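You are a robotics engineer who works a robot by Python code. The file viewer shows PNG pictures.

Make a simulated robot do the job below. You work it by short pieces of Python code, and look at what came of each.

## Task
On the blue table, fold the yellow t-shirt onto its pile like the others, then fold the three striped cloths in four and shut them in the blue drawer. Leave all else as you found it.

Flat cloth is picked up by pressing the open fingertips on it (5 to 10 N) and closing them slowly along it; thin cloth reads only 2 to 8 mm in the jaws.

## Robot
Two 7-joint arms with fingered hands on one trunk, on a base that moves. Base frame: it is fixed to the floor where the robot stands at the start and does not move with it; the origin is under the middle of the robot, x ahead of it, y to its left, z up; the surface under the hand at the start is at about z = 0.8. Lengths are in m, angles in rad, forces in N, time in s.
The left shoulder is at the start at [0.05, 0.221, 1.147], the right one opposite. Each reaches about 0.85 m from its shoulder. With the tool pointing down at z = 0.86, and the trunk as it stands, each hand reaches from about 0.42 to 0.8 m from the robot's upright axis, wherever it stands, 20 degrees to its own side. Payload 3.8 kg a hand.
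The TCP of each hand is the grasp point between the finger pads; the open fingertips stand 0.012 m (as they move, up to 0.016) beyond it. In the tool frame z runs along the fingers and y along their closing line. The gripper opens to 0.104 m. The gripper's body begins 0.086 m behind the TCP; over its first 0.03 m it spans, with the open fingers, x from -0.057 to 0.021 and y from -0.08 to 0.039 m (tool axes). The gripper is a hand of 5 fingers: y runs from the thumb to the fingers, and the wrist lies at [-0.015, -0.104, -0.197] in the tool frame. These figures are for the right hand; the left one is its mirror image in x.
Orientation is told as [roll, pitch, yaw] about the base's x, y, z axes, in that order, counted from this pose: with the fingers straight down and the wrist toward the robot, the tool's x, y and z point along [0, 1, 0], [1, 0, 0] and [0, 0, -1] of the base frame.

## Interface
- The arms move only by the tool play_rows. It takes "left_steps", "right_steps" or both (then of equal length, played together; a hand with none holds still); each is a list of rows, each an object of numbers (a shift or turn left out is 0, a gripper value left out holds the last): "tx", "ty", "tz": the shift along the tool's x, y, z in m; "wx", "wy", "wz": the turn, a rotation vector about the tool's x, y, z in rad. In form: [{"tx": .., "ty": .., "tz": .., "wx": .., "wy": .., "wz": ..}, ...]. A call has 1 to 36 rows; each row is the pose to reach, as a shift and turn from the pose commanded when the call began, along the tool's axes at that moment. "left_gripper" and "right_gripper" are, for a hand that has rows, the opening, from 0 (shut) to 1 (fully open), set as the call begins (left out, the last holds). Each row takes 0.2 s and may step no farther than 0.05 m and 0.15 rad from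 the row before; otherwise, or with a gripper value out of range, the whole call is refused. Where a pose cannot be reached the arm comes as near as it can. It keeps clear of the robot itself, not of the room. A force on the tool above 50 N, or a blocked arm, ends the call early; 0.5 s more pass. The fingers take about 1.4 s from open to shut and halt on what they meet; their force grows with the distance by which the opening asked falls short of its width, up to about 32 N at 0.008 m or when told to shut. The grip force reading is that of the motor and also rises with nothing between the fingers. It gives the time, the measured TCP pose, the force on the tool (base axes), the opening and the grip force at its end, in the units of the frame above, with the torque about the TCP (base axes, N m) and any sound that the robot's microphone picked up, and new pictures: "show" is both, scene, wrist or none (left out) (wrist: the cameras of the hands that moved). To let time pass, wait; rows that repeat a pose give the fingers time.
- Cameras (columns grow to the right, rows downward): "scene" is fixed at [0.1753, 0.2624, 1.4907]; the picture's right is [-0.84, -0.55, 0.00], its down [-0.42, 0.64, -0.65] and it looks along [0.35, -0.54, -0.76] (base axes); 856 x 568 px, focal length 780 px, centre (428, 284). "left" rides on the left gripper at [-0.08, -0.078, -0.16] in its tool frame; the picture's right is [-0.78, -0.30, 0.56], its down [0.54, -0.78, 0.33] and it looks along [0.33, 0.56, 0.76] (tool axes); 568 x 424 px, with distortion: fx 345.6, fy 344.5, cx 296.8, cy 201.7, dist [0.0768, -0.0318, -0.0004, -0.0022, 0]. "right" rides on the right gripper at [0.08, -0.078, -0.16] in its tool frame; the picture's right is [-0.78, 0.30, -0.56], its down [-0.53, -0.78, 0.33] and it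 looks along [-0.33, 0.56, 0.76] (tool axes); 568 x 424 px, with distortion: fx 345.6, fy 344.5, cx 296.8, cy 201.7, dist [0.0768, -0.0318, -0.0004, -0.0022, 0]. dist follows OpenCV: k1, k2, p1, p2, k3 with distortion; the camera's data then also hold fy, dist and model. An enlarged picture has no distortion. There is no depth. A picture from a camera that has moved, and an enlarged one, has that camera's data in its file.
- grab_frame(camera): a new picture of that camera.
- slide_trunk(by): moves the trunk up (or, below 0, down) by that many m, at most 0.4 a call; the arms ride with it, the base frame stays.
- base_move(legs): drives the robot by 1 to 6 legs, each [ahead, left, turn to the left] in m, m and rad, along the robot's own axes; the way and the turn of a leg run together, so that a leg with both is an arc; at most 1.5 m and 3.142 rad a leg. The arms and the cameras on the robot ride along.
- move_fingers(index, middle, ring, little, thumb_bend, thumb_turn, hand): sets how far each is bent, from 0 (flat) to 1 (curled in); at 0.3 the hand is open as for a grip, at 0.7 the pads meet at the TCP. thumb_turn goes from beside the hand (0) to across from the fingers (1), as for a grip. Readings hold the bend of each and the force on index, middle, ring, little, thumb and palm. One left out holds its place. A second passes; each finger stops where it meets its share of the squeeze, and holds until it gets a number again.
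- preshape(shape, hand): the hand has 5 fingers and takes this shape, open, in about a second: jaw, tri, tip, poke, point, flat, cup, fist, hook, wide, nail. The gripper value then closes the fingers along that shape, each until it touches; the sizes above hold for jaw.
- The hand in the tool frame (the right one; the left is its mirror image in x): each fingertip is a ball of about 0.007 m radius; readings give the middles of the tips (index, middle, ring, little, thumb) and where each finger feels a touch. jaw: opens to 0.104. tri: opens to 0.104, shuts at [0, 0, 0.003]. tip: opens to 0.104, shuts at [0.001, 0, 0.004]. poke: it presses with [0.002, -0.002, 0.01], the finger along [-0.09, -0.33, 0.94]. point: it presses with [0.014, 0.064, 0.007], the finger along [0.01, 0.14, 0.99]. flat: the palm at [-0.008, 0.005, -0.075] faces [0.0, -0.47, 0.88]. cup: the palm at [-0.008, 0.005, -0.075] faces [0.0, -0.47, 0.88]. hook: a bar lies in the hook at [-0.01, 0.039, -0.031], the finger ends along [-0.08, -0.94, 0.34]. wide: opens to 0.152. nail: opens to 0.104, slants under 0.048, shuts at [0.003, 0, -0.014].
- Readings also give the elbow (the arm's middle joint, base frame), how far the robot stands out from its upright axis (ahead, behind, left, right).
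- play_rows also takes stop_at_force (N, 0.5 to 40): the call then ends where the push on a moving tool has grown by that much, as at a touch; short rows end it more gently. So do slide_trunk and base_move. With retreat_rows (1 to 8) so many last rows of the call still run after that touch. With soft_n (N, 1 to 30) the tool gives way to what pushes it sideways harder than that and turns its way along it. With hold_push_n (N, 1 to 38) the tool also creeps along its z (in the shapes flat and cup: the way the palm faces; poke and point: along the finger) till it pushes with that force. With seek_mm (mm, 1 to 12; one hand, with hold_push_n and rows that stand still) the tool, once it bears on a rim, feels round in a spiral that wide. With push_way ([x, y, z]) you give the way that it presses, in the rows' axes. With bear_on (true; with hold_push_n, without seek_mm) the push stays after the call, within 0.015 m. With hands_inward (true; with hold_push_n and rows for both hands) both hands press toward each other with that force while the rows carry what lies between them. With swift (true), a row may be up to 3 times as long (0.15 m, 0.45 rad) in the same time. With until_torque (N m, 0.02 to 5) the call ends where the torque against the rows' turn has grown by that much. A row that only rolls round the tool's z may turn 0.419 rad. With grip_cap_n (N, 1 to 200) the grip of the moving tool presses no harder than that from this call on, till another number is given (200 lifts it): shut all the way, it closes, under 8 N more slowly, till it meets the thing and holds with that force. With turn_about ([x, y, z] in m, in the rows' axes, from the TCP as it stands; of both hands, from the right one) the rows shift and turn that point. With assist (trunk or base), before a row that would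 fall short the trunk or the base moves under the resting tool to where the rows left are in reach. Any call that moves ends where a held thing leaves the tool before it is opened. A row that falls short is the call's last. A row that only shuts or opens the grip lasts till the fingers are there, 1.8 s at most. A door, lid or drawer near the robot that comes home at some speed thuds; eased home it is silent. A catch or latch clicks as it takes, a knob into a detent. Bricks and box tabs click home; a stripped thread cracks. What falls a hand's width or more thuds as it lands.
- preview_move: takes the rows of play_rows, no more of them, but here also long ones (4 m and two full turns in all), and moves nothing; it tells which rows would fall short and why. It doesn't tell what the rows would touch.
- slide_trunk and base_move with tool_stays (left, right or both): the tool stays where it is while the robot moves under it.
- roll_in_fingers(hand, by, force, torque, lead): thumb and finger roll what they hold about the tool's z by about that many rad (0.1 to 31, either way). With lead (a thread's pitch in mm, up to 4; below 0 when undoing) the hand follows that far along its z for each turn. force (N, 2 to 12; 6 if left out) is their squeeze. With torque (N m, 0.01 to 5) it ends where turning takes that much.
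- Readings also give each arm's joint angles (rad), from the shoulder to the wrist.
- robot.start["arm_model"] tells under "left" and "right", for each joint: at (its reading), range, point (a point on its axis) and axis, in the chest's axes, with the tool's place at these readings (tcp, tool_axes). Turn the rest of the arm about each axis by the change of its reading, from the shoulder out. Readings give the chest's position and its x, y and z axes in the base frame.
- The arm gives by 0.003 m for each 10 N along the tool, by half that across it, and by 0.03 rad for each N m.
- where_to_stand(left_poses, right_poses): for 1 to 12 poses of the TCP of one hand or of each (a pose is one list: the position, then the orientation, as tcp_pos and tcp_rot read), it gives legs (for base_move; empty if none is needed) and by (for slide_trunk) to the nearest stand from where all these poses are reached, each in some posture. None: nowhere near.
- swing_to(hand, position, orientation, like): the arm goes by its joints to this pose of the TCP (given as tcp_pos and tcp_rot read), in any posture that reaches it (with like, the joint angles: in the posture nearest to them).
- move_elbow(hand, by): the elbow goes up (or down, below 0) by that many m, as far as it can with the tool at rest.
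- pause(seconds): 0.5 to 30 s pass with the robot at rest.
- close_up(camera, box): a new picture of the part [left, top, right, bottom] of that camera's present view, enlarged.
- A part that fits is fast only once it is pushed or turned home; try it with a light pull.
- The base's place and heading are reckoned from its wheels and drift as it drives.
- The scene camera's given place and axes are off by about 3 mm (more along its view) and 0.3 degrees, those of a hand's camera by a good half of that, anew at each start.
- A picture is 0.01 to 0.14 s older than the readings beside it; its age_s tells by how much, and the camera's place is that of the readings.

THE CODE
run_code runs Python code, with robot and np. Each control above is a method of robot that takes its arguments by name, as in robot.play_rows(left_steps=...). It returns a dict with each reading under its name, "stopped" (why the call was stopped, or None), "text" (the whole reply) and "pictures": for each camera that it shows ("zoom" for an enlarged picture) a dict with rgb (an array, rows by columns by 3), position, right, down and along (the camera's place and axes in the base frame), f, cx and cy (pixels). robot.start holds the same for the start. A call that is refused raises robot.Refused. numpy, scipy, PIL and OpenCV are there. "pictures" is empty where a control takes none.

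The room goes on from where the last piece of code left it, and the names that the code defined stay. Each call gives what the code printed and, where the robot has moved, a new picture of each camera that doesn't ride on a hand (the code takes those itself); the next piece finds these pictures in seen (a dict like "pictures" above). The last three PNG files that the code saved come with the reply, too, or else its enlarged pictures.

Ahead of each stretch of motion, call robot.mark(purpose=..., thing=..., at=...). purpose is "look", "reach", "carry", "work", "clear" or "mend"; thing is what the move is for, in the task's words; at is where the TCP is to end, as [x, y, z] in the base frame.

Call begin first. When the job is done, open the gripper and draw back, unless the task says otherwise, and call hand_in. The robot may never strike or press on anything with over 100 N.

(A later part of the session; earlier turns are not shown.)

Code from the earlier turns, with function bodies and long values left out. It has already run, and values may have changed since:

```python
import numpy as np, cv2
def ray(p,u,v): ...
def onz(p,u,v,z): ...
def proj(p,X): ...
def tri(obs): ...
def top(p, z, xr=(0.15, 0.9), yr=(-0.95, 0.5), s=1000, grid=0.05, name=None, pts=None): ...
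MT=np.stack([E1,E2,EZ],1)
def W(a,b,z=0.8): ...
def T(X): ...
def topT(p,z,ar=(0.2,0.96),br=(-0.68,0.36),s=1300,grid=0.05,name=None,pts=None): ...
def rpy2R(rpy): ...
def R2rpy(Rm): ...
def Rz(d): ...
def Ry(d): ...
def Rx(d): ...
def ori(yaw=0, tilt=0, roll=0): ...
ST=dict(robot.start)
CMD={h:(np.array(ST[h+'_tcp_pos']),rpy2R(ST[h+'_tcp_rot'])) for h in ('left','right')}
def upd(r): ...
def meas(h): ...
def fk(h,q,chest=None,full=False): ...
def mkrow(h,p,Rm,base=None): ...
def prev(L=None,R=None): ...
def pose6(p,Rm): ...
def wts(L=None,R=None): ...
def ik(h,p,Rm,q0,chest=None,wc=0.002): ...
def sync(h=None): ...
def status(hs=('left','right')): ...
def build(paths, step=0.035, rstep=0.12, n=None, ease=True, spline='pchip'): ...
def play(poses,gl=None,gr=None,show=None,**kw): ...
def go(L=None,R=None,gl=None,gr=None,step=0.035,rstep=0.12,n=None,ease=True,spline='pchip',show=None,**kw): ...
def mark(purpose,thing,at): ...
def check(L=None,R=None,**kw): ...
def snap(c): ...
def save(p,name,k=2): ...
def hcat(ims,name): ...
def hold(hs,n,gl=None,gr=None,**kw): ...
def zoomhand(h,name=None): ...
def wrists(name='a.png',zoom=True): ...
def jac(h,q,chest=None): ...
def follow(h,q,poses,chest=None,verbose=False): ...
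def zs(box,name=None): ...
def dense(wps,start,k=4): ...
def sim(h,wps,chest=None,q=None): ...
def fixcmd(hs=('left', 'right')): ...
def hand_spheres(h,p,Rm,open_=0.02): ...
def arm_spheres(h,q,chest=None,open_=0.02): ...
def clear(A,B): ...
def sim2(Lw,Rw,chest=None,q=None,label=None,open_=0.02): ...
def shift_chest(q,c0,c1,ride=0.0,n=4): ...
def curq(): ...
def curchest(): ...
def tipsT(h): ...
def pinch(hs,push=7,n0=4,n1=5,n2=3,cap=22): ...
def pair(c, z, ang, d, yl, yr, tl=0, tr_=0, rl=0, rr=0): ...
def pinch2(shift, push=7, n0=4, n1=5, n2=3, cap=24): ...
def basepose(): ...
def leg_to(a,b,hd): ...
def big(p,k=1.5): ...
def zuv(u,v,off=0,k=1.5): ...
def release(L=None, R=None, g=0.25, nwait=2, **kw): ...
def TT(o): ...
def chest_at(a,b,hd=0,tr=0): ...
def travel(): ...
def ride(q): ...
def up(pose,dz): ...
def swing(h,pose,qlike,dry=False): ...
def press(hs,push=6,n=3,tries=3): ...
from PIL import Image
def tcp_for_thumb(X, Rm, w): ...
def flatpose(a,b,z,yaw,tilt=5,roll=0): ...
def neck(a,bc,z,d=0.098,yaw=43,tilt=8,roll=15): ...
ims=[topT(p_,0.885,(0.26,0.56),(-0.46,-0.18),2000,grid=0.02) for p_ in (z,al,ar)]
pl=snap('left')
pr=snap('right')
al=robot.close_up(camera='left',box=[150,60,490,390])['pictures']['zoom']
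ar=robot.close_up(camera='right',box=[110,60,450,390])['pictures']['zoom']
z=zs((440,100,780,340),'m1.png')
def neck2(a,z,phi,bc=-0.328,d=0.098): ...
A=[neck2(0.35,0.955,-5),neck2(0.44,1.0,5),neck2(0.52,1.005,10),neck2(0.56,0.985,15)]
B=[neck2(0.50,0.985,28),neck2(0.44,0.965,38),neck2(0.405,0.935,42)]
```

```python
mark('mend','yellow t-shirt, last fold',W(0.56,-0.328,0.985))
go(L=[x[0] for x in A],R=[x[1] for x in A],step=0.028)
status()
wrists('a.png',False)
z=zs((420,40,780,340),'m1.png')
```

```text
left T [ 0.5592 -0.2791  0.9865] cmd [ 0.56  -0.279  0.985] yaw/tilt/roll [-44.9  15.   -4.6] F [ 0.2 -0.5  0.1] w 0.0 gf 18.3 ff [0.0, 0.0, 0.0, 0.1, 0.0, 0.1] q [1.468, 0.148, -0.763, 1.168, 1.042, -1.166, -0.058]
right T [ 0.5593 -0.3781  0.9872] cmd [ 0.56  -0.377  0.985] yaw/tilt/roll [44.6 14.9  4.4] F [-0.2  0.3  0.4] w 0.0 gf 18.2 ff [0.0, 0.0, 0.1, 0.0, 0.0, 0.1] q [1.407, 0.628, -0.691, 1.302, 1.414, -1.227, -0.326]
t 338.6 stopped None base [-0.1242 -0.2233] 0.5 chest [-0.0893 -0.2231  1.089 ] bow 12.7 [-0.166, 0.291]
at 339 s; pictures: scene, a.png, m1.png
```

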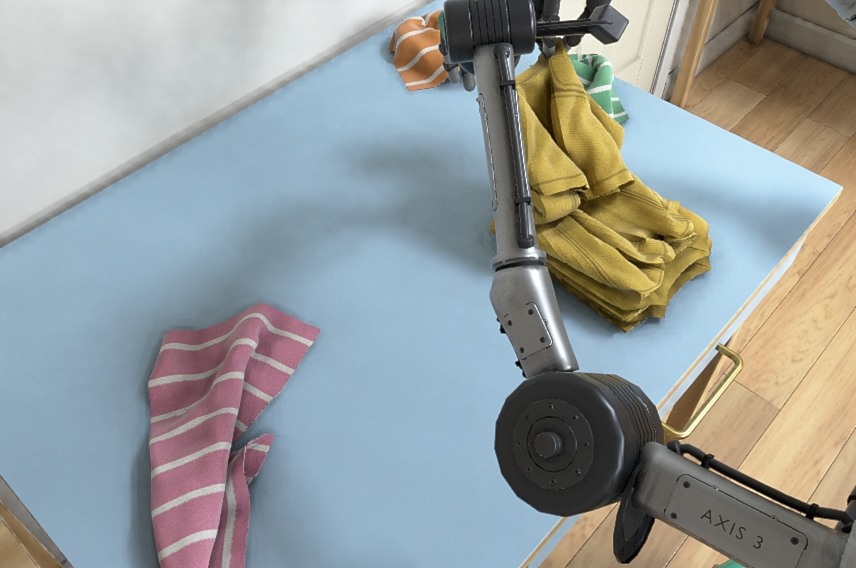

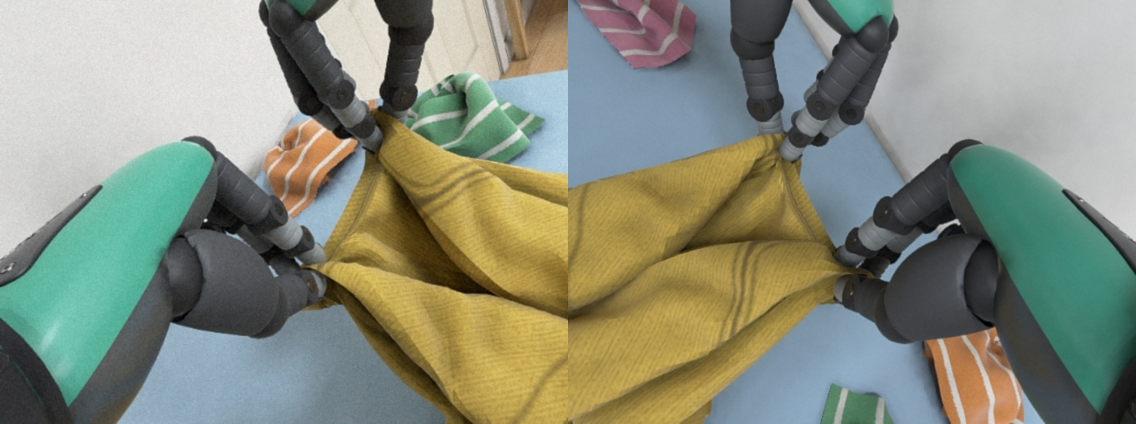

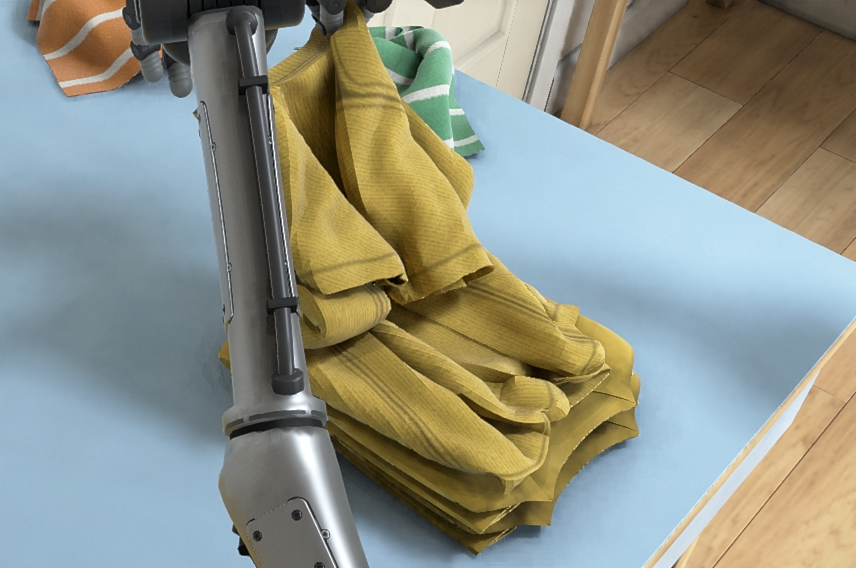

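```python
mark('mend','yellow t-shirt, sleeves',W(0.70,-0.328,0.825))
leg=leg_to(0.0,-0.328,0); print(leg)
upd(robot.base_move(legs=[leg],tool_stays='both')); sync(); status()
A=[neck2(0.63,0.96,8),neck2(0.68,0.90,3),neck2(0.70,0.85,0),neck2(0.703,0.824,0)]
sim2([x[0] for x in A],[x[1] for x in A],open_=0.025)
go(L=[x[0] for x in A],R=[x[1] for x in A],step=0.026)
status()
wrists('a.png',False)
z=zs((380,40,740,340),'m1.png')
```

```text
[0.12371909711350941, -0.10524204668978727, -0.00867894356545848]
left T [ 0.5577 -0.2774  0.9858] cmd [ 0.5577 -0.2774  0.9858] yaw/tilt/roll [-44.8  15.1  -4.6] F [ 0.5 -0.3  0. ] w 0.0 gf 18.7 ff [0.0, 0.0, 0.0, 0.1, 0.0, 0.0] q [1.175, 0.613, -0.611, 1.909, 1.152, -1.314, 0.148]
right T [ 0.5575 -0.3762  0.9865] cmd [ 0.5575 -0.3762  0.9865] yaw/tilt/roll [45.1 14.9  4.4] F [-0.1  0.5  0.2] w 0.0 gf 17.8 ff [0.1, 0.1, 0.0, 0.1, 0.0, 0.0] q [1.281, 0.705, -0.752, 1.908, 1.227, -1.213, 0.194]
t 343.2 stopped None base [-0.0012 -0.3255] 0.1 chest [ 0.0329 -0.3284  1.0892] bow 12.7 [-0.166, 0.291]
 l: err 0.000@2 marg 0.47 j4@3 elb [0.32 0.01 0.97] | r: err 0.000@2 marg 0.47 j4@3 elb [ 0.35 -0.6   0.99] |  clear (0.03, 3, 3) @ 0
left T [ 0.7032 -0.2796  0.8236] cmd [ 0.703 -0.279  0.824] yaw/tilt/roll [-42.9   4.2 -14.9] F [ 0.2 -0.6  0.5] w 0.0 gf 17.9 ff [0.0, 0.1, 0.0, 0.0, 0.1, 0.0] q [1.349, 0.194, -0.696, 0.773, 1.237, -1.166, -0.433]
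right T [ 0.7034 -0.3771  0.8239] cmd [ 0.703 -0.377  0.824] yaw/tilt/roll [43.  4. 15.] F [-1.  -0.1 -0.4] w 0.0 gf 18.3 ff [0.0, 0.0, 0.1, 0.0, 0.1, 0.0] q [1.384, 0.227, -0.813, 0.77, 1.344, -1.127, -0.419]
t 346.0 stopped None base [-0.0012 -0.3254] 0.1 chest [ 0.0328 -0.3286  1.0893] bow 12.7 [-0.166, 0.291]
at 346 s; pictures: scene, a.png, m1.png
```

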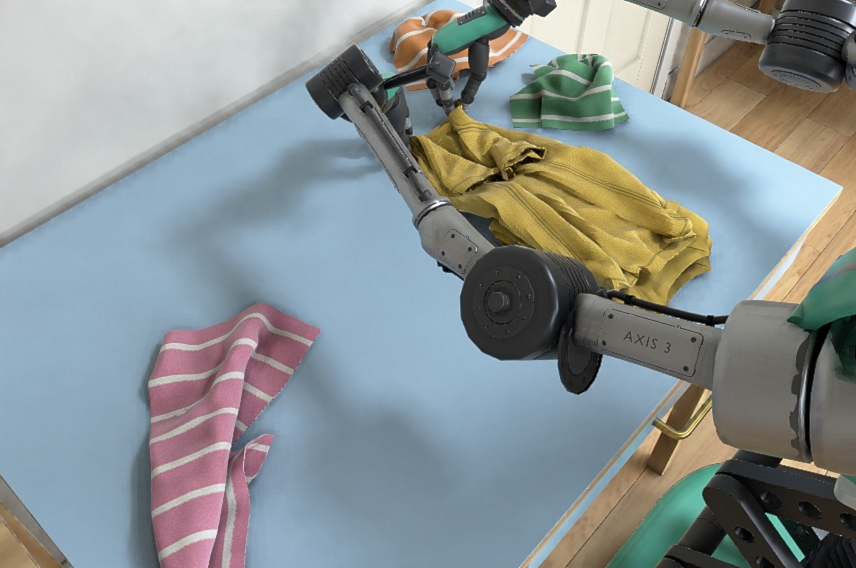

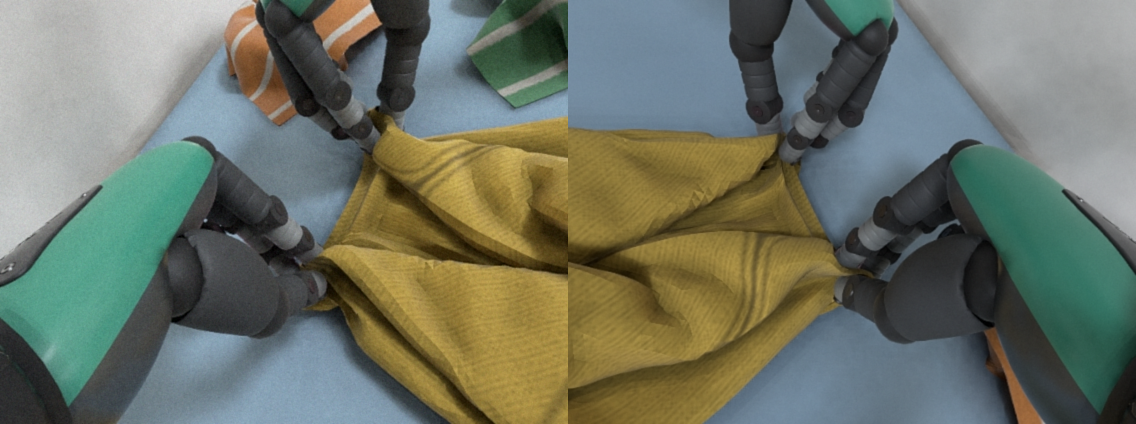

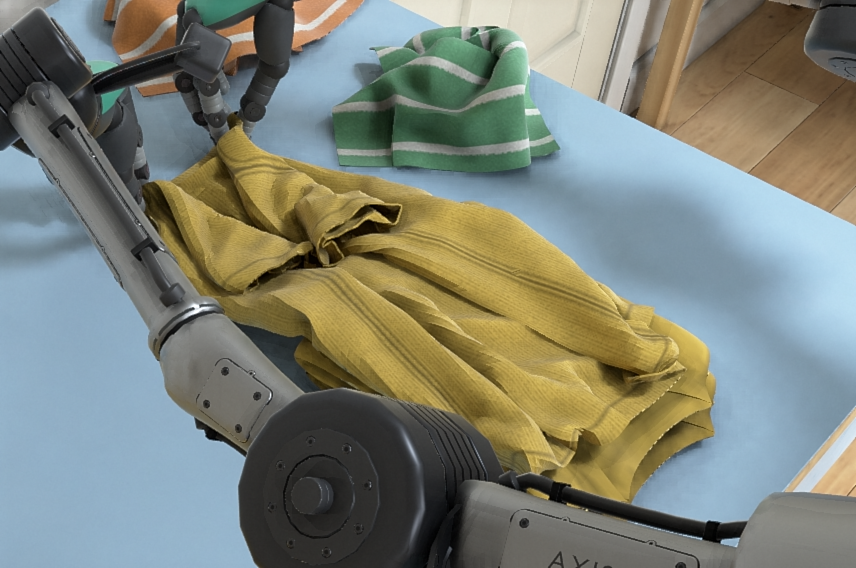

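```python
l0,r0=neck2(0.701,0.821,0)
Lw=[l0,(W(0.703,-0.27,0.86),ori(-43,5,-12)),(W(0.66,-0.21,0.915),ori(-52,10,-4)),(W(0.60,-0.17,0.935),ori(-60,14))]
Rw=[r0,(W(0.703,-0.386,0.86),ori(43,5,12)),(W(0.66,-0.44,0.915),ori(52,10,4)),(W(0.60,-0.48,0.935),ori(60,14))]
sim2(Lw,Rw,open_=0.03)
mark('reach','yellow t-shirt, sleeves',Rw[-1][0])
release(L=Lw,R=Rw,g=0.27,nwait=3,step=0.035)
status()
wrists('a.png',False)
z=zs((380,60,740,340),'m1.png')
```

```text
l: err 0.000@2 marg 0.48 j4@0 elb [0.26 0.07 0.95] | r: err 0.000@1 marg 0.49 j4@0 elb [ 0.26 -0.74  0.97] |  clear (0.028, 3, 3) @ 0
left T [ 0.5997 -0.1705  0.9353] cmd [ 0.6   -0.17   0.935] yaw/tilt/roll [-60.2  14.1   0.1] F [ 0.3  0.1 -0.1] w 0.0296 gf 0.1 ff [0.0, 0.0, 0.0, 0.1, 0.0, 0.0] q [1.091, 0.712, -0.49, 1.613, 1.468, -1.318, -0.527]
right T [ 0.5997 -0.4803  0.9346] cmd [ 0.6   -0.48   0.935] yaw/tilt/roll [60.1 14.1 -0.4] F [0.3 0.2 0.2] w 0.027 gf 0.2 ff [0.0, 0.0, 0.0, 0.1, 0.0, 0.1] q [1.162, 0.789, -0.628, 1.623, 1.543, -1.223, -0.504]
t 348.7 stopped None base [-0.0012 -0.3254] 0.1 chest [ 0.0328 -0.3285  1.0894] bow 12.7 [-0.166, 0.291]
at 349 s; pictures: scene, a.png, m1.png
```

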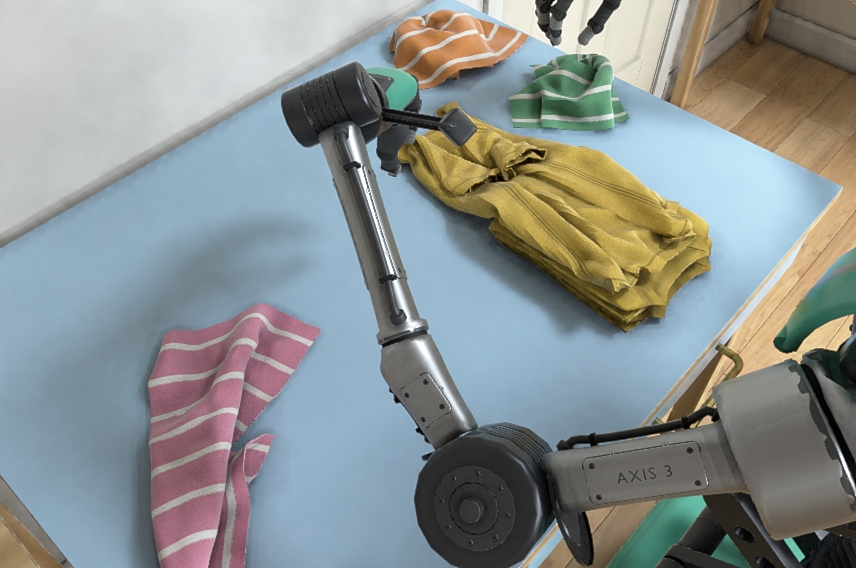

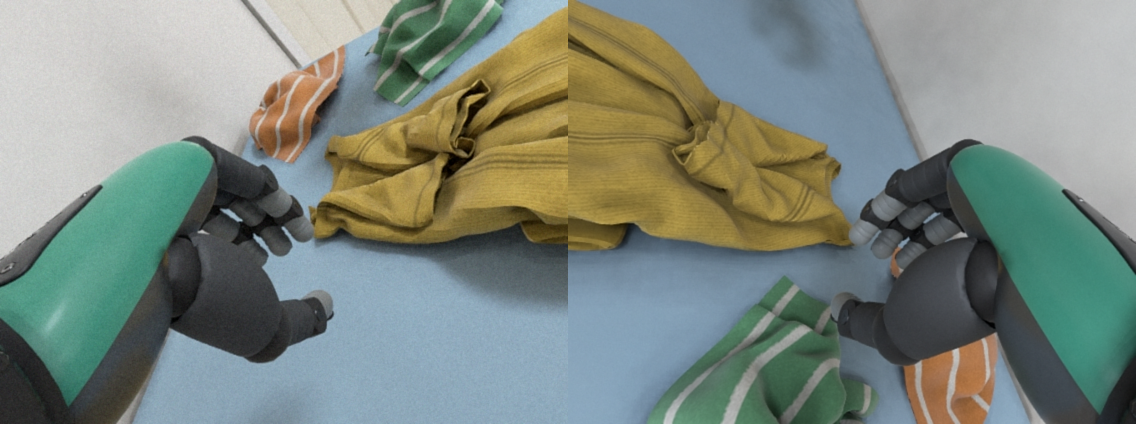

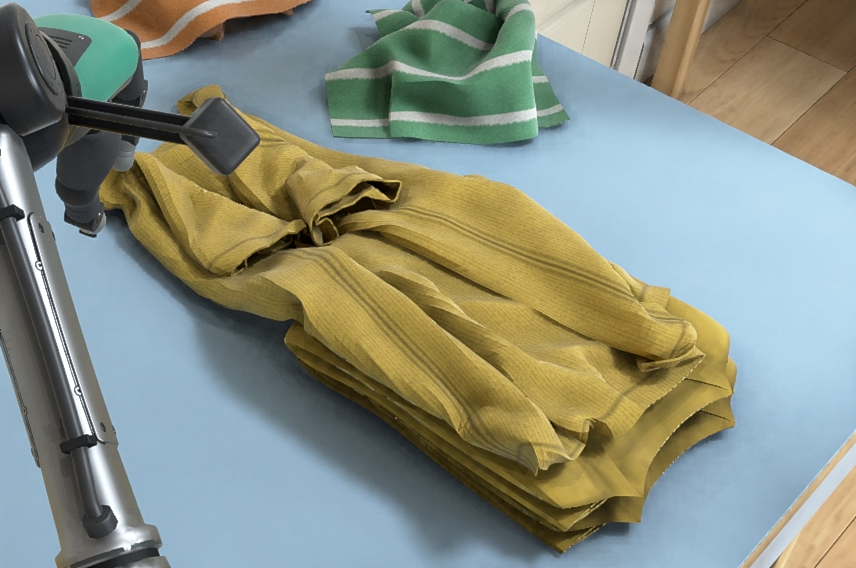

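```python
pl=snap('left'); pr=snap('right')
al=robot.close_up(camera='left',box=[300,60,530,250])['pictures']['zoom']
ar=robot.close_up(camera='right',box=[70,80,300,260])['pictures']['zoom']
z2=zs((430,110,570,215))
hcat([cv2.resize(x['rgb'],None,fx=1.5,fy=1.5,interpolation=cv2.INTER_CUBIC) for x in (al,ar)],'m3.png')
Image.fromarray(z2['rgb']).save('m1.png')
ims=[topT(p_,0.83,(0.48,0.78),(-0.45,-0.20),2300,grid=0.02) for p_ in (z,al,ar)]
hcat(ims,'m2.png')
```

```text
at 349 s; pictures: m3.png, m1.png, m2.png
```

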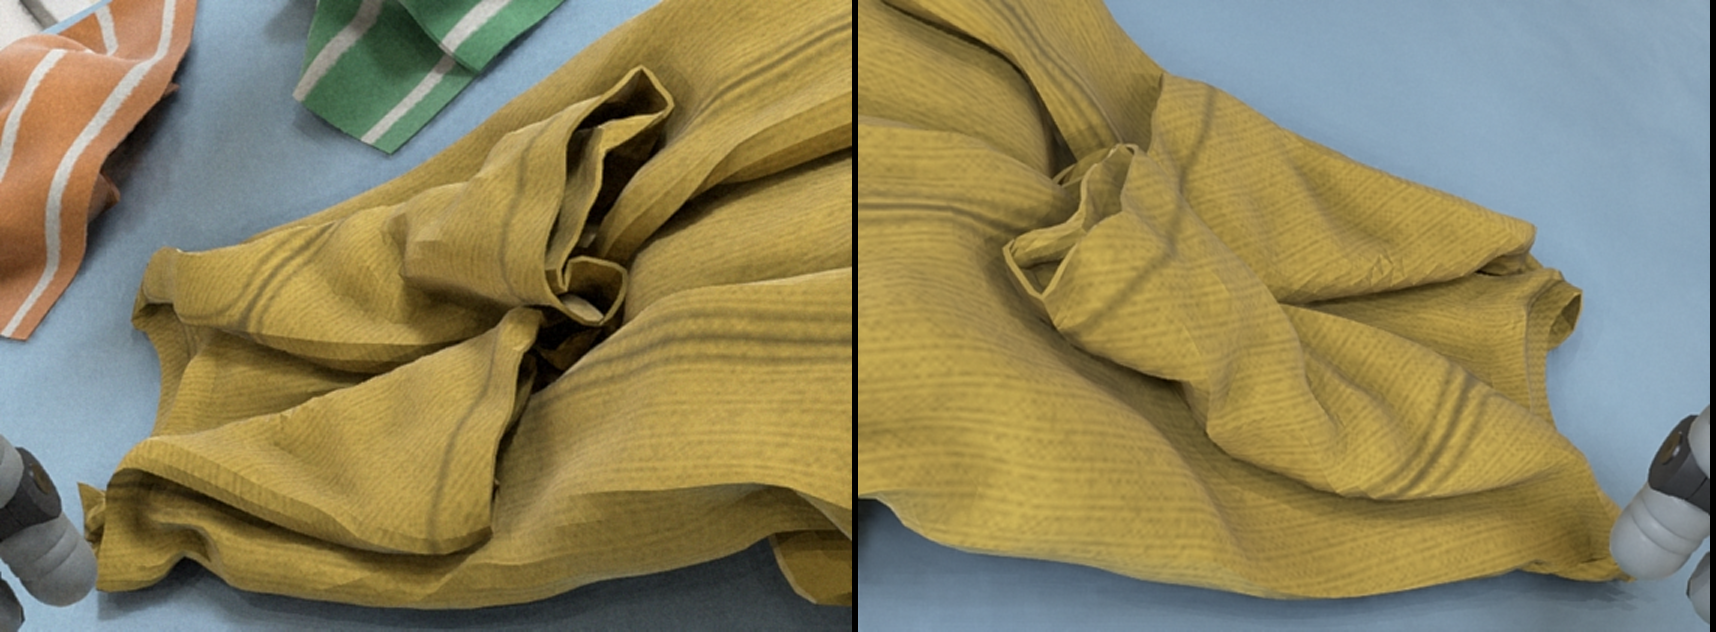

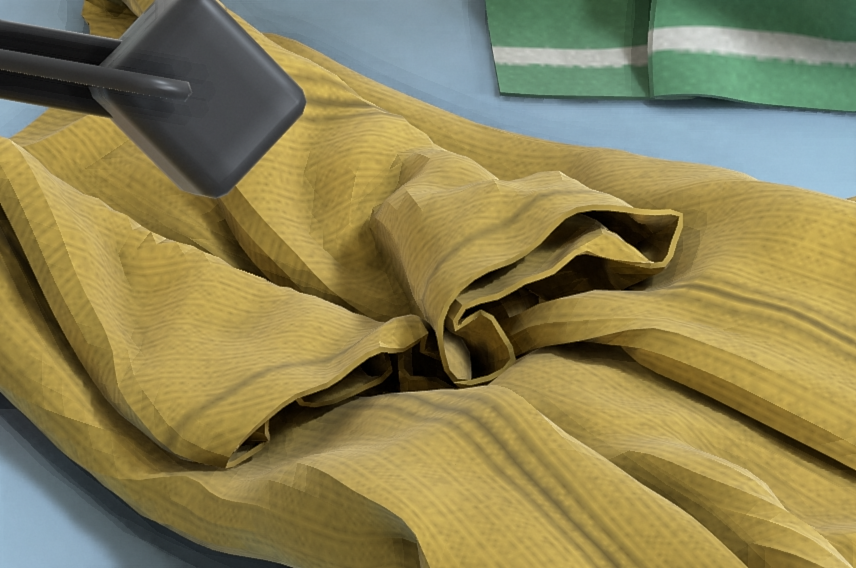

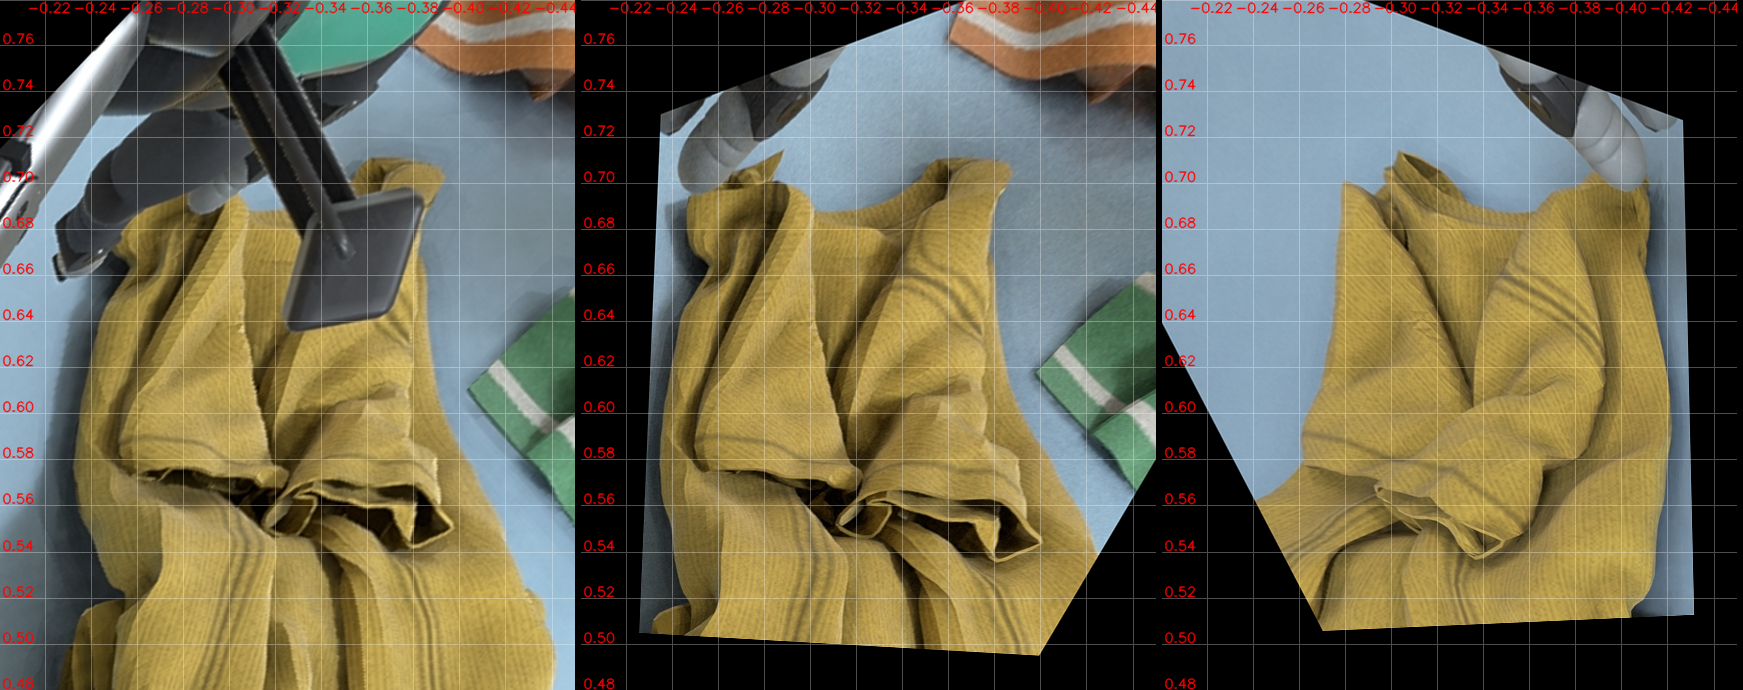

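```python
k=1/1.5
print('L tip',TT([(al,492*k,530*k),(z2,228,466)]))
print('L hemline edge',TT([(al,432*k,532*k),(z2,180,432)]))
print('L inner',TT([(al,540*k,312*k),(z2,427,328)]))
print('L shoulder',TT([(al,150*k,437*k),(ar,(1533-858)*k,228*k)]))
print('R loop',TT([(al,641*k,68*k),(z2,683,213),(ar,(1043-858)*k,300*k)]))
print('R cuff low',TT([(al,600*k,324*k),(z2,470,385)]))
print('R hemline edge',TT([(al,520*k,290*k),(z2,421,305)]))
print('R shoulder seam',TT([(al,250*k,325*k),(ar,(1465-858)*k,370*k)]))
print('R dimple',TT([(al,405*k,272*k),(ar,(1278-858)*k,305*k)]))
print('hem L',T(onz(z,535,470,0.858)),'hem R',T(onz(z,703,355,0.852)),T(onz(z,668,290,0.856)),T(onz(z,610,438,0.85)))
```

```text
L tip (array([ 0.5746, -0.2569,  0.8285]), array([0.0015, 0.0015]))
L hemline edge (array([ 0.5884, -0.2562,  0.831 ]), array([0.0013, 0.0013]))
L inner (array([ 0.5649, -0.3163,  0.8358]), array([0.0016, 0.0016]))
L shoulder (array([ 0.6838, -0.2949,  0.8411]), array([0.0039, 0.0039]))
R loop (array([ 0.5358, -0.3701,  0.8557]), array([0.0011, 0.0022, 0.0015]))
R cuff low (array([ 0.5552, -0.3216,  0.8203]), array([0.0019, 0.0019]))
R hemline edge (array([ 0.5691, -0.3203,  0.8391]), array([0.0002, 0.0002]))
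R shoulder seam (array([ 0.6618, -0.343 ,  0.8261]), array([0.0002, 0.0002]))
R dimple (array([ 0.6023, -0.3396,  0.8349]), array([0.0018, 0.0018]))
hem L [ 0.3421 -0.2306  0.858 ] hem R [ 0.3223 -0.3692  0.852 ] [ 0.3626 -0.3973  0.856 ] [ 0.3278 -0.283   0.85  ]
at 349 s; pictures: none, as the robot has not moved
```

```python
Rc=ori(-85,40)
p0=tcp_for_thumb((0.586,-0.225,0.835),Rc,0.031); p1=tcp_for_thumb((0.588,-0.245,0.8215),Rc,0.031); p2=tcp_for_thumb((0.589,-0.268,0.8205),Rc,0.031)
Lw=[(W(0.592,-0.205,0.89),ori(-76,31)),(p0,Rc),(p1,Rc)]
sim2(Lw+[(p2,Rc)],[CMD['right']]*4)
mark('reach','yellow t-shirt, left sleeve',p2)
go(L=Lw,gl=0.29,step=0.025)
go(L=[(p2,Rc)],step=0.012)
status(['left'])
b1=robot.close_up(camera='left',box=[190,150,420,330])['pictures']['zoom']
b3=robot.close_up(camera='right',box=[90,60,270,200])['pictures']['zoom']
hcat([b1['rgb'],b3['rgb']],'a.png')
```

```text
l: err 0.000@1 marg 0.65 j6@1 elb [ 0.27 -0.01  0.89] | r: err 0.000@0 marg 0.78 j6@1 elb [ 0.26 -0.74  0.97] |  clear (0.157, 3, 0) @ 3
left T [ 0.5906 -0.2841  0.8382] cmd [ 0.5904 -0.284   0.8379] yaw/tilt/roll [-85.   39.8  -0. ] F [0.2 0.2 0.3] w 0.0312 gf 0.0 ff [0.1, 0.0, 0.1, 0.1, 0.1, 0.0] q [0.902, 0.368, -0.417, 1.234, 1.819, -1.304, -1.293]
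t 352.1 stopped None base [-0.0012 -0.3254] 0.1 chest [ 0.0326 -0.3286  1.0894] bow 12.7 [-0.166, 0.291]
at 352 s; pictures: scene, a.png
```

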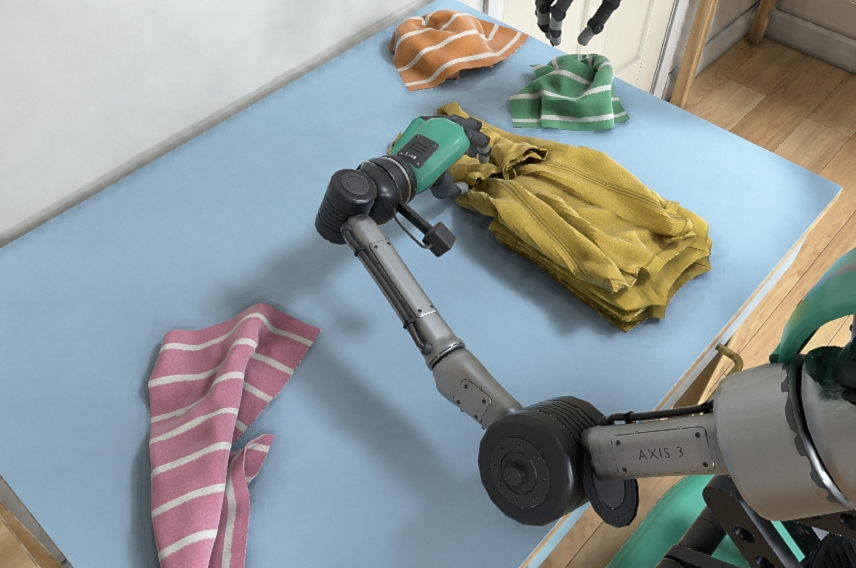

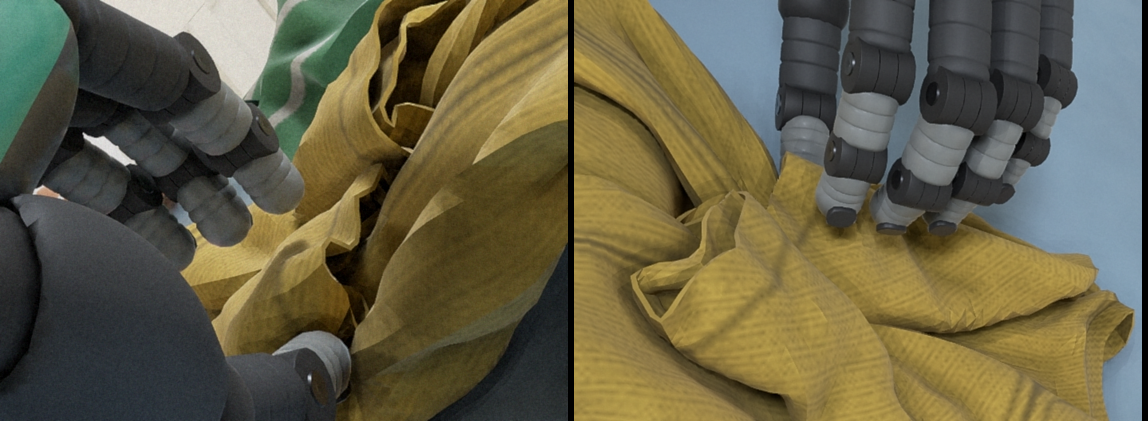

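```python
tgt=(W(0.590,-0.284,0.829),ori(-85,30))
rows=build({'left':[tgt]},n=3,ease=False)
play({'left':rows['left']+[tgt]*3},gl=0,grip_cap_n=7)
hold(['left'],2,gl=0,grip_cap_n=14)
status(['left']); print(ST['left_fingertips'])
b1=robot.close_up(camera='left',box=[190,150,420,330])['pictures']['zoom']
mark('work','yellow t-shirt, left sleeve',W(0.615,-0.235,0.90))
go(L=[(W(0.594,-0.275,0.86),ori(-82,28)),(W(0.612,-0.245,0.895),ori(-75,22))],step=0.02)
status(['left'])
b2=snap('left'); b3=snap('right')
hcat([b1['rgb'],b2['rgb'],b3['rgb']],'a.png')
```

```text
left T [ 0.5899 -0.2856  0.8298] cmd [ 0.59  -0.284  0.829] yaw/tilt/roll [-85.   30.1  -0.2] F [0.3 0.  0.7] w 0.0 gf 14.3 ff [0.0, 0.0, 0.1, 0.1, 0.0, 0.0] q [0.97, 0.41, -0.527, 1.274, 1.723, -1.286, -1.18]
t 355.2 stopped None base [-0.0012 -0.3254] 0.1 chest [ 0.0329 -0.3286  1.0888] bow 12.7 [-0.166, 0.291]
[[-0.0075, 0.0046, 0.0045], [0.0119, 0.0042, 0.0044], [0.0265, -0.001, 0.0013], [0.0431, 0.0012, -0.0118], [0.0012, -0.0078, 0.0043]]
left T [ 0.6116 -0.2459  0.8949] cmd [ 0.612 -0.245  0.895] yaw/tilt/roll [-75.   21.9  -0.1] F [0.2 0.3 0.1] w 0.0 gf 14.3 ff [0.1, 0.0, 0.0, 0.0, 0.0, 0.1] q [1.089, 0.511, -0.536, 1.4, 1.587, -1.286, -0.86]
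t 357.0 stopped None base [-0.0012 -0.3254] 0.1 chest [ 0.0329 -0.3286  1.0888] bow 12.7 [-0.166, 0.291]
at 357 s; pictures: scene, a.png
```

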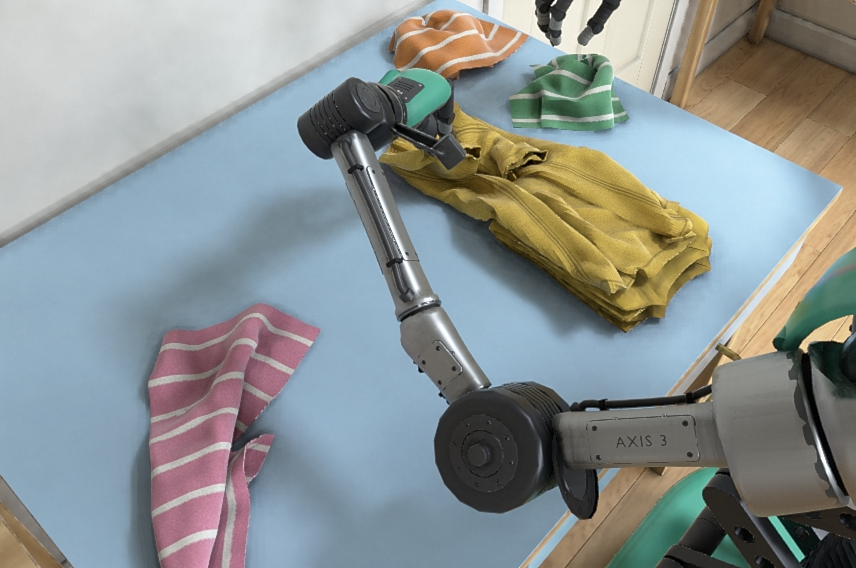

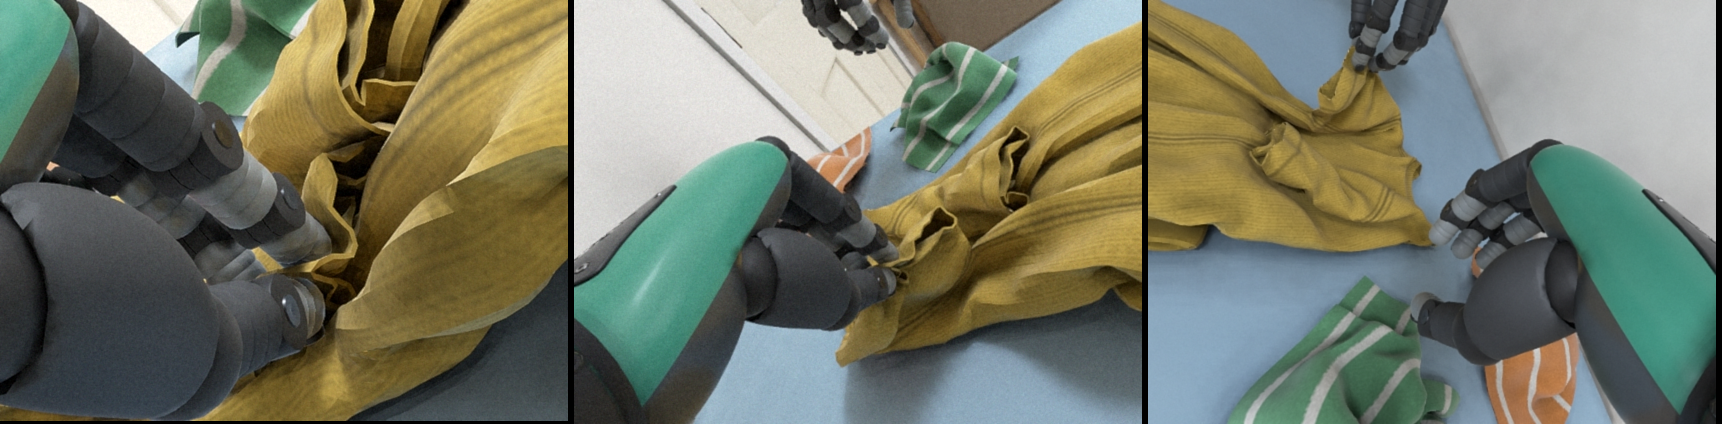

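```python
Rg=ori(80,-22)
Lw=[(W(0.625,-0.20,0.905),ori(-68,20)),(W(0.635,-0.16,0.90),ori(-60,20)),(W(0.635,-0.16,0.90),ori(-60,22))]
Rw=[(W(0.598,-0.43,0.93),ori(66,4)),(W(0.594,-0.37,0.905),ori(74,-10)),(W(0.592,-0.335,0.875),Rg)]
sim2(Lw+[Lw[-1]],Rw+[(W(0.592,-0.335,0.825),Rg)],open_=0.03)
mark('reach','yellow t-shirt, right sleeve',W(0.592,-0.335,0.825))
go(L=Lw,R=Rw,gr=0.25,step=0.03)
status(); print(tipsT('right'))
al=robot.close_up(camera='left',box=[280,20,560,260])['pictures']['zoom']
ar=robot.close_up(camera='right',box=[120,120,400,380])['pictures']['zoom']
hcat([cv2.resize(x['rgb'],None,fx=1.5,fy=1.5,interpolation=cv2.INTER_CUBIC) for x in (al,ar)],'m3.png')
z2=zs((410,100,570,215),'m1.png')
```

```text
l: err 0.000@0 marg 0.73 j6@0 elb [0.26 0.06 0.93] | r: err 0.000@2 marg 0.40 j6@2 elb [ 0.31 -0.7   0.99] |  clear (0.073, 3, 7) @ 2
left T [ 0.6347 -0.1613  0.9006] cmd [ 0.635 -0.16   0.9  ] yaw/tilt/roll [-59.8  21.8   0.1] F [ 0.6  0.1 -0.1] w 0.0 gf 13.7 ff [0.0, 0.0, 0.0, 0.0, 0.0, 0.1] q [1.014, 0.66, -0.438, 1.463, 1.531, -1.194, -0.737]
right T [ 0.5918 -0.3354  0.8756] cmd [ 0.592 -0.335  0.875] yaw/tilt/roll [ 80. -22.   0.] F [-0.7 -0.  -0.7] w 0.0255 gf 0.0 ff [0.1, 0.0, 0.0, 0.1, 0.0, 0.0] q [1.562, 0.164, -1.096, 1.073, 1.295, -1.609, -0.578]
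t 359.4 stopped None base [-0.0012 -0.3254] 0.1 chest [ 0.0329 -0.3287  1.0887] bow 12.7 [-0.166, 0.291]
[[ 0.5889 -0.3173  0.8644]
 [ 0.6056 -0.3206  0.8643]
 [ 0.6219 -0.3212  0.8677]
 [ 0.6389 -0.3166  0.8788]
 [ 0.588  -0.355   0.8805]]
at 360 s; pictures: scene, m3.png, m1.png
```

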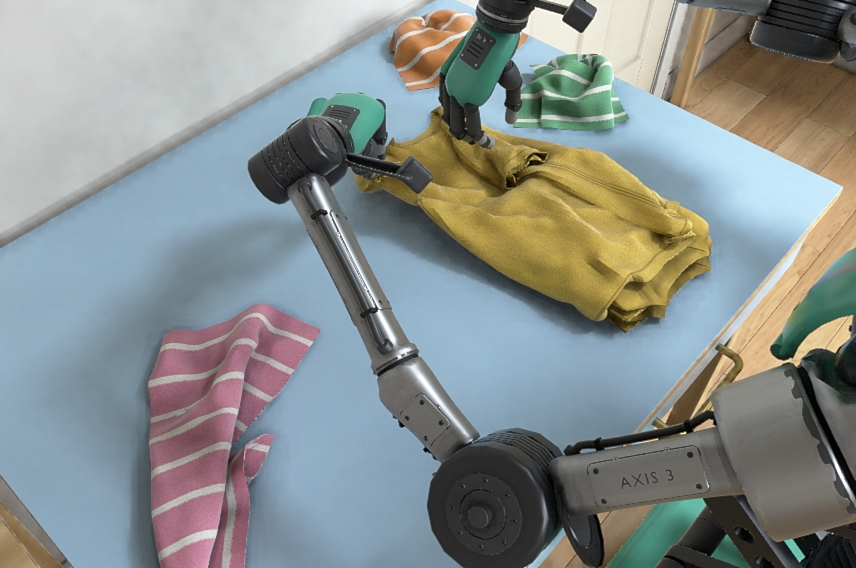

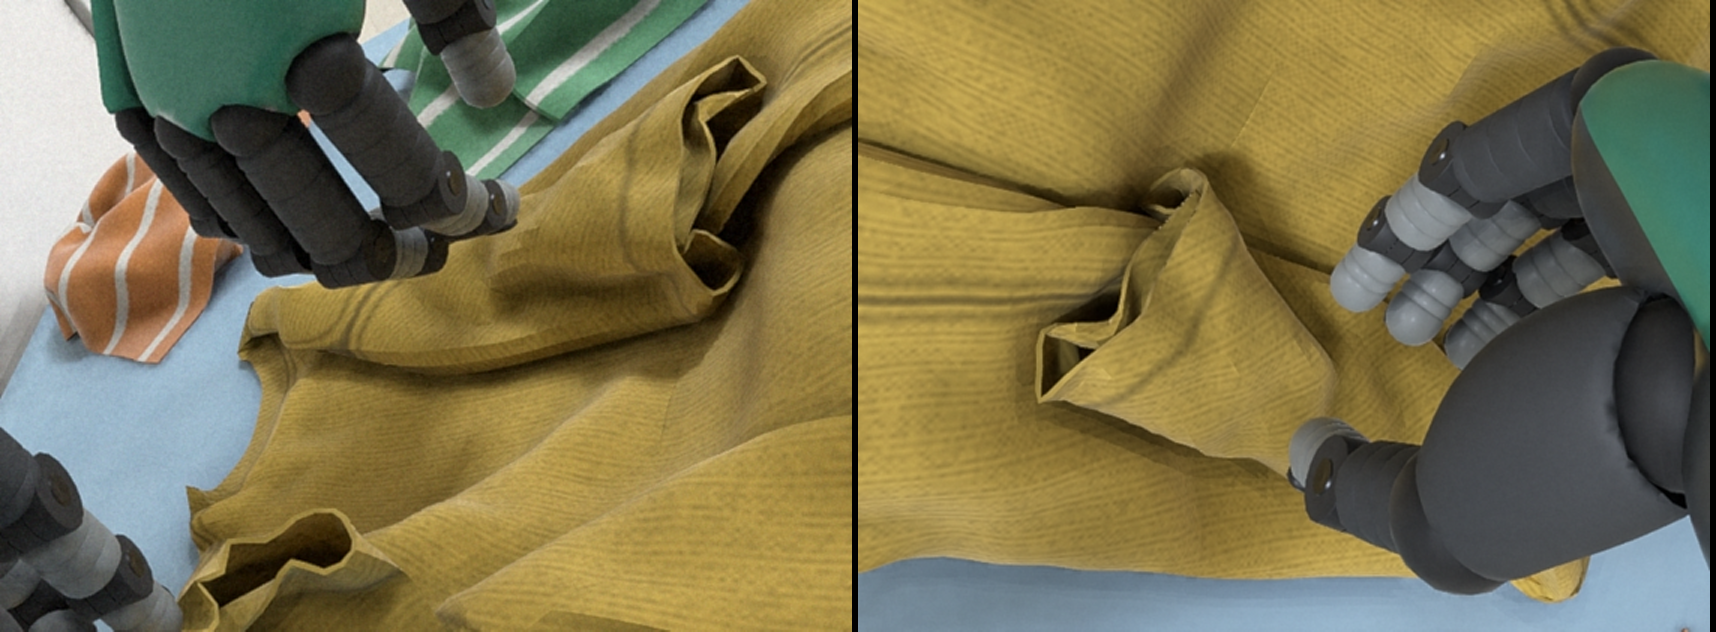

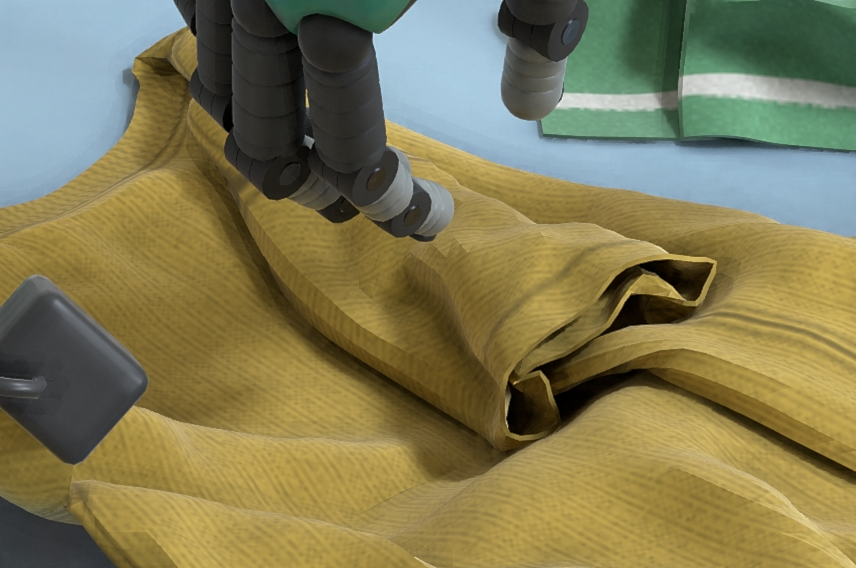

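```python
Rg=ori(82,-25)
def tcp_for_index(X,Rm,w,h='right'): return W(*X)-Rm@np.array([0.006*(1 if h=='right' else -1),w/2+0.008,0.003])
p0=tcp_for_index((0.582,-0.303,0.84),Rg,0.028); p1=tcp_for_index((0.582,-0.303,0.816),Rg,0.028); p2=tcp_for_index((0.582,-0.324,0.815),Rg,0.028)
print(T(p1),T(p2))
sim2([CMD['left']]*3,[(p0,Rg),(p1,Rg),(p2,Rg)],open_=0.03)
go(R=[(p0,Rg),(p1,Rg)],gr=0.28,step=0.018)
go(R=[(p2,Rg)],step=0.012)
status(['right'])
al=robot.close_up(camera='left',box=[330,60,560,240])['pictures']['zoom']
ar=robot.close_up(camera='right',box=[170,150,400,350])['pictures']['zoom']
z2=zs((440,110,560,200))
hcat([al['rgb'],ar['rgb'],cv2.resize(z2['rgb'],None,fx=0.74,fy=0.74)],'m3.png')
```

```text
[ 0.5853 -0.3223  0.828 ] [ 0.5853 -0.3433  0.827 ]
 l: err 0.000@0 marg 0.81 j6@1 elb [0.26 0.06 0.93] | r: err 0.000@0 marg 0.41 j6@0 elb [ 0.36 -0.57  1.01] |  clear (0.057, 3, 7) @ 0
right T [ 0.585  -0.3431  0.827 ] cmd [ 0.5853 -0.3433  0.827 ] yaw/tilt/roll [ 81.9 -24.9   0.2] F [-0.8 -0.1 -0.7] w 0.0277 gf 0.0 ff [0.0, 0.1, 0.0, 0.0, 0.0, 0.0] q [1.503, 0.178, -1.162, 1.084, 1.272, -1.564, -0.606]
t 362.7 stopped None base [-0.0012 -0.3254] 0.1 chest [ 0.0327 -0.3286  1.0891] bow 12.7 [-0.166, 0.291]
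at 363 s; pictures: scene, m3.png
```

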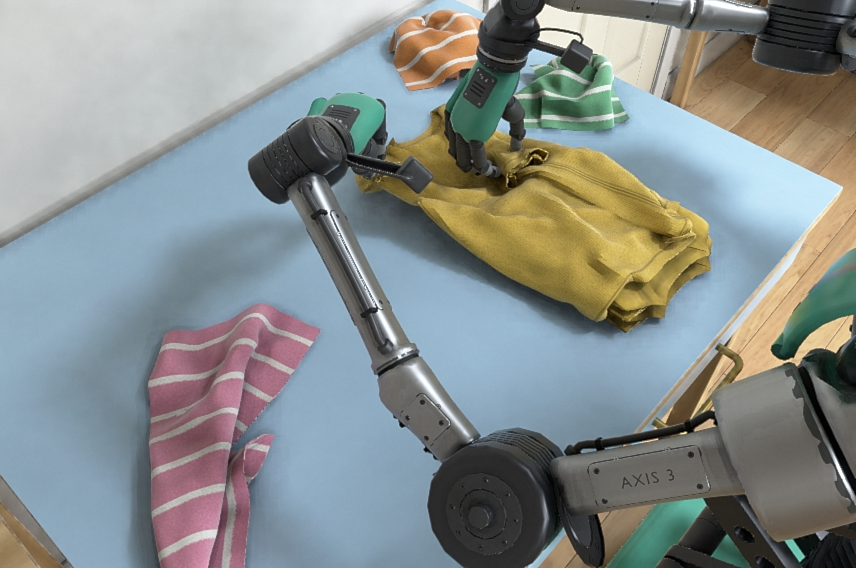

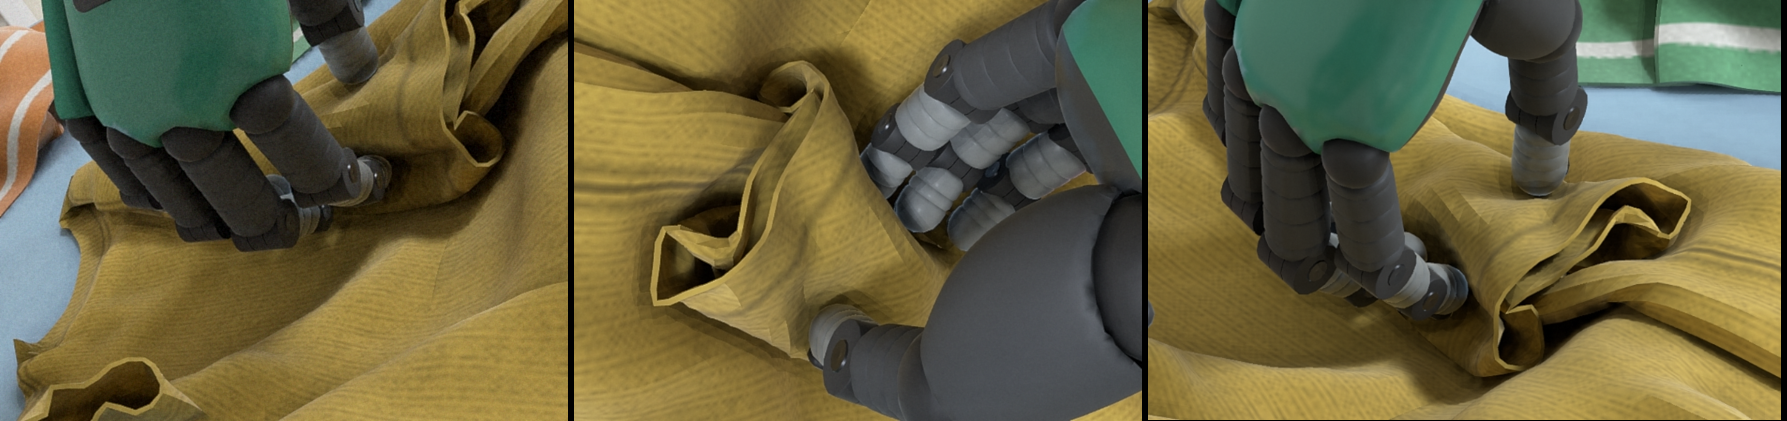

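```python
tgt=(W(0.583,-0.337,0.825),ori(82,-22))
rows=build({'right':[tgt]},n=3,ease=False)
play({'right':rows['right']+[tgt]*3},gr=0,grip_cap_n=7)
hold(['right'],2,gr=0,grip_cap_n=14)
status(['right']); print(ST['right_fingertips'])
b1=robot.close_up(camera='right',box=[170,150,400,350])['pictures']['zoom']
mark('work','yellow t-shirt, right sleeve',W(0.62,-0.375,0.905))
go(R=[(W(0.588,-0.342,0.855),ori(80,-15)),(W(0.615,-0.372,0.90),ori(74,0))],step=0.02)
status(['right'])
b2=snap('left'); b3=snap('right')
hcat([b1['rgb'],b2['rgb'],b3['rgb']],'a.png')
z2=zs((400,40,640,200),'m1.png')
```

```text
right T [ 0.583  -0.337   0.8249] cmd [ 0.583 -0.337  0.825] yaw/tilt/roll [ 81.7 -21.9  -0. ] F [-0.6  0.2 -0.5] w 0.0 gf 14.1 ff [0.1, 0.0, 0.0, 0.0, 0.0, 0.1] q [1.477, 0.202, -1.141, 1.127, 1.279, -1.531, -0.595]
t 364.8 stopped None base [-0.0012 -0.3254] 0.1 chest [ 0.0329 -0.3286  1.089 ] bow 12.7 [-0.166, 0.291]
[[0.0069, 0.005, 0.0049], [-0.012, 0.0033, 0.005], [-0.0264, -0.0007, 0.0008], [-0.043, 0.0028, -0.0129], [0.0018, -0.0117, 0.0047]]
right T [ 0.6153 -0.3723  0.9006] cmd [ 0.615 -0.372  0.9  ] yaw/tilt/roll [74.   0.2  0. ] F [0.1 0.2 0.1] w 0.0 gf 13.9 ff [0.1, 0.1, 0.0, 0.0, 0.1, 0.0] q [1.41, 0.41, -0.88, 1.278, 1.426, -1.403, -0.606]
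t 366.9 stopped None base [-0.0012 -0.3254] 0.1 chest [ 0.0329 -0.3285  1.089 ] bow 12.7 [-0.166, 0.291]
at 367 s; pictures: scene, a.png, m1.png
```

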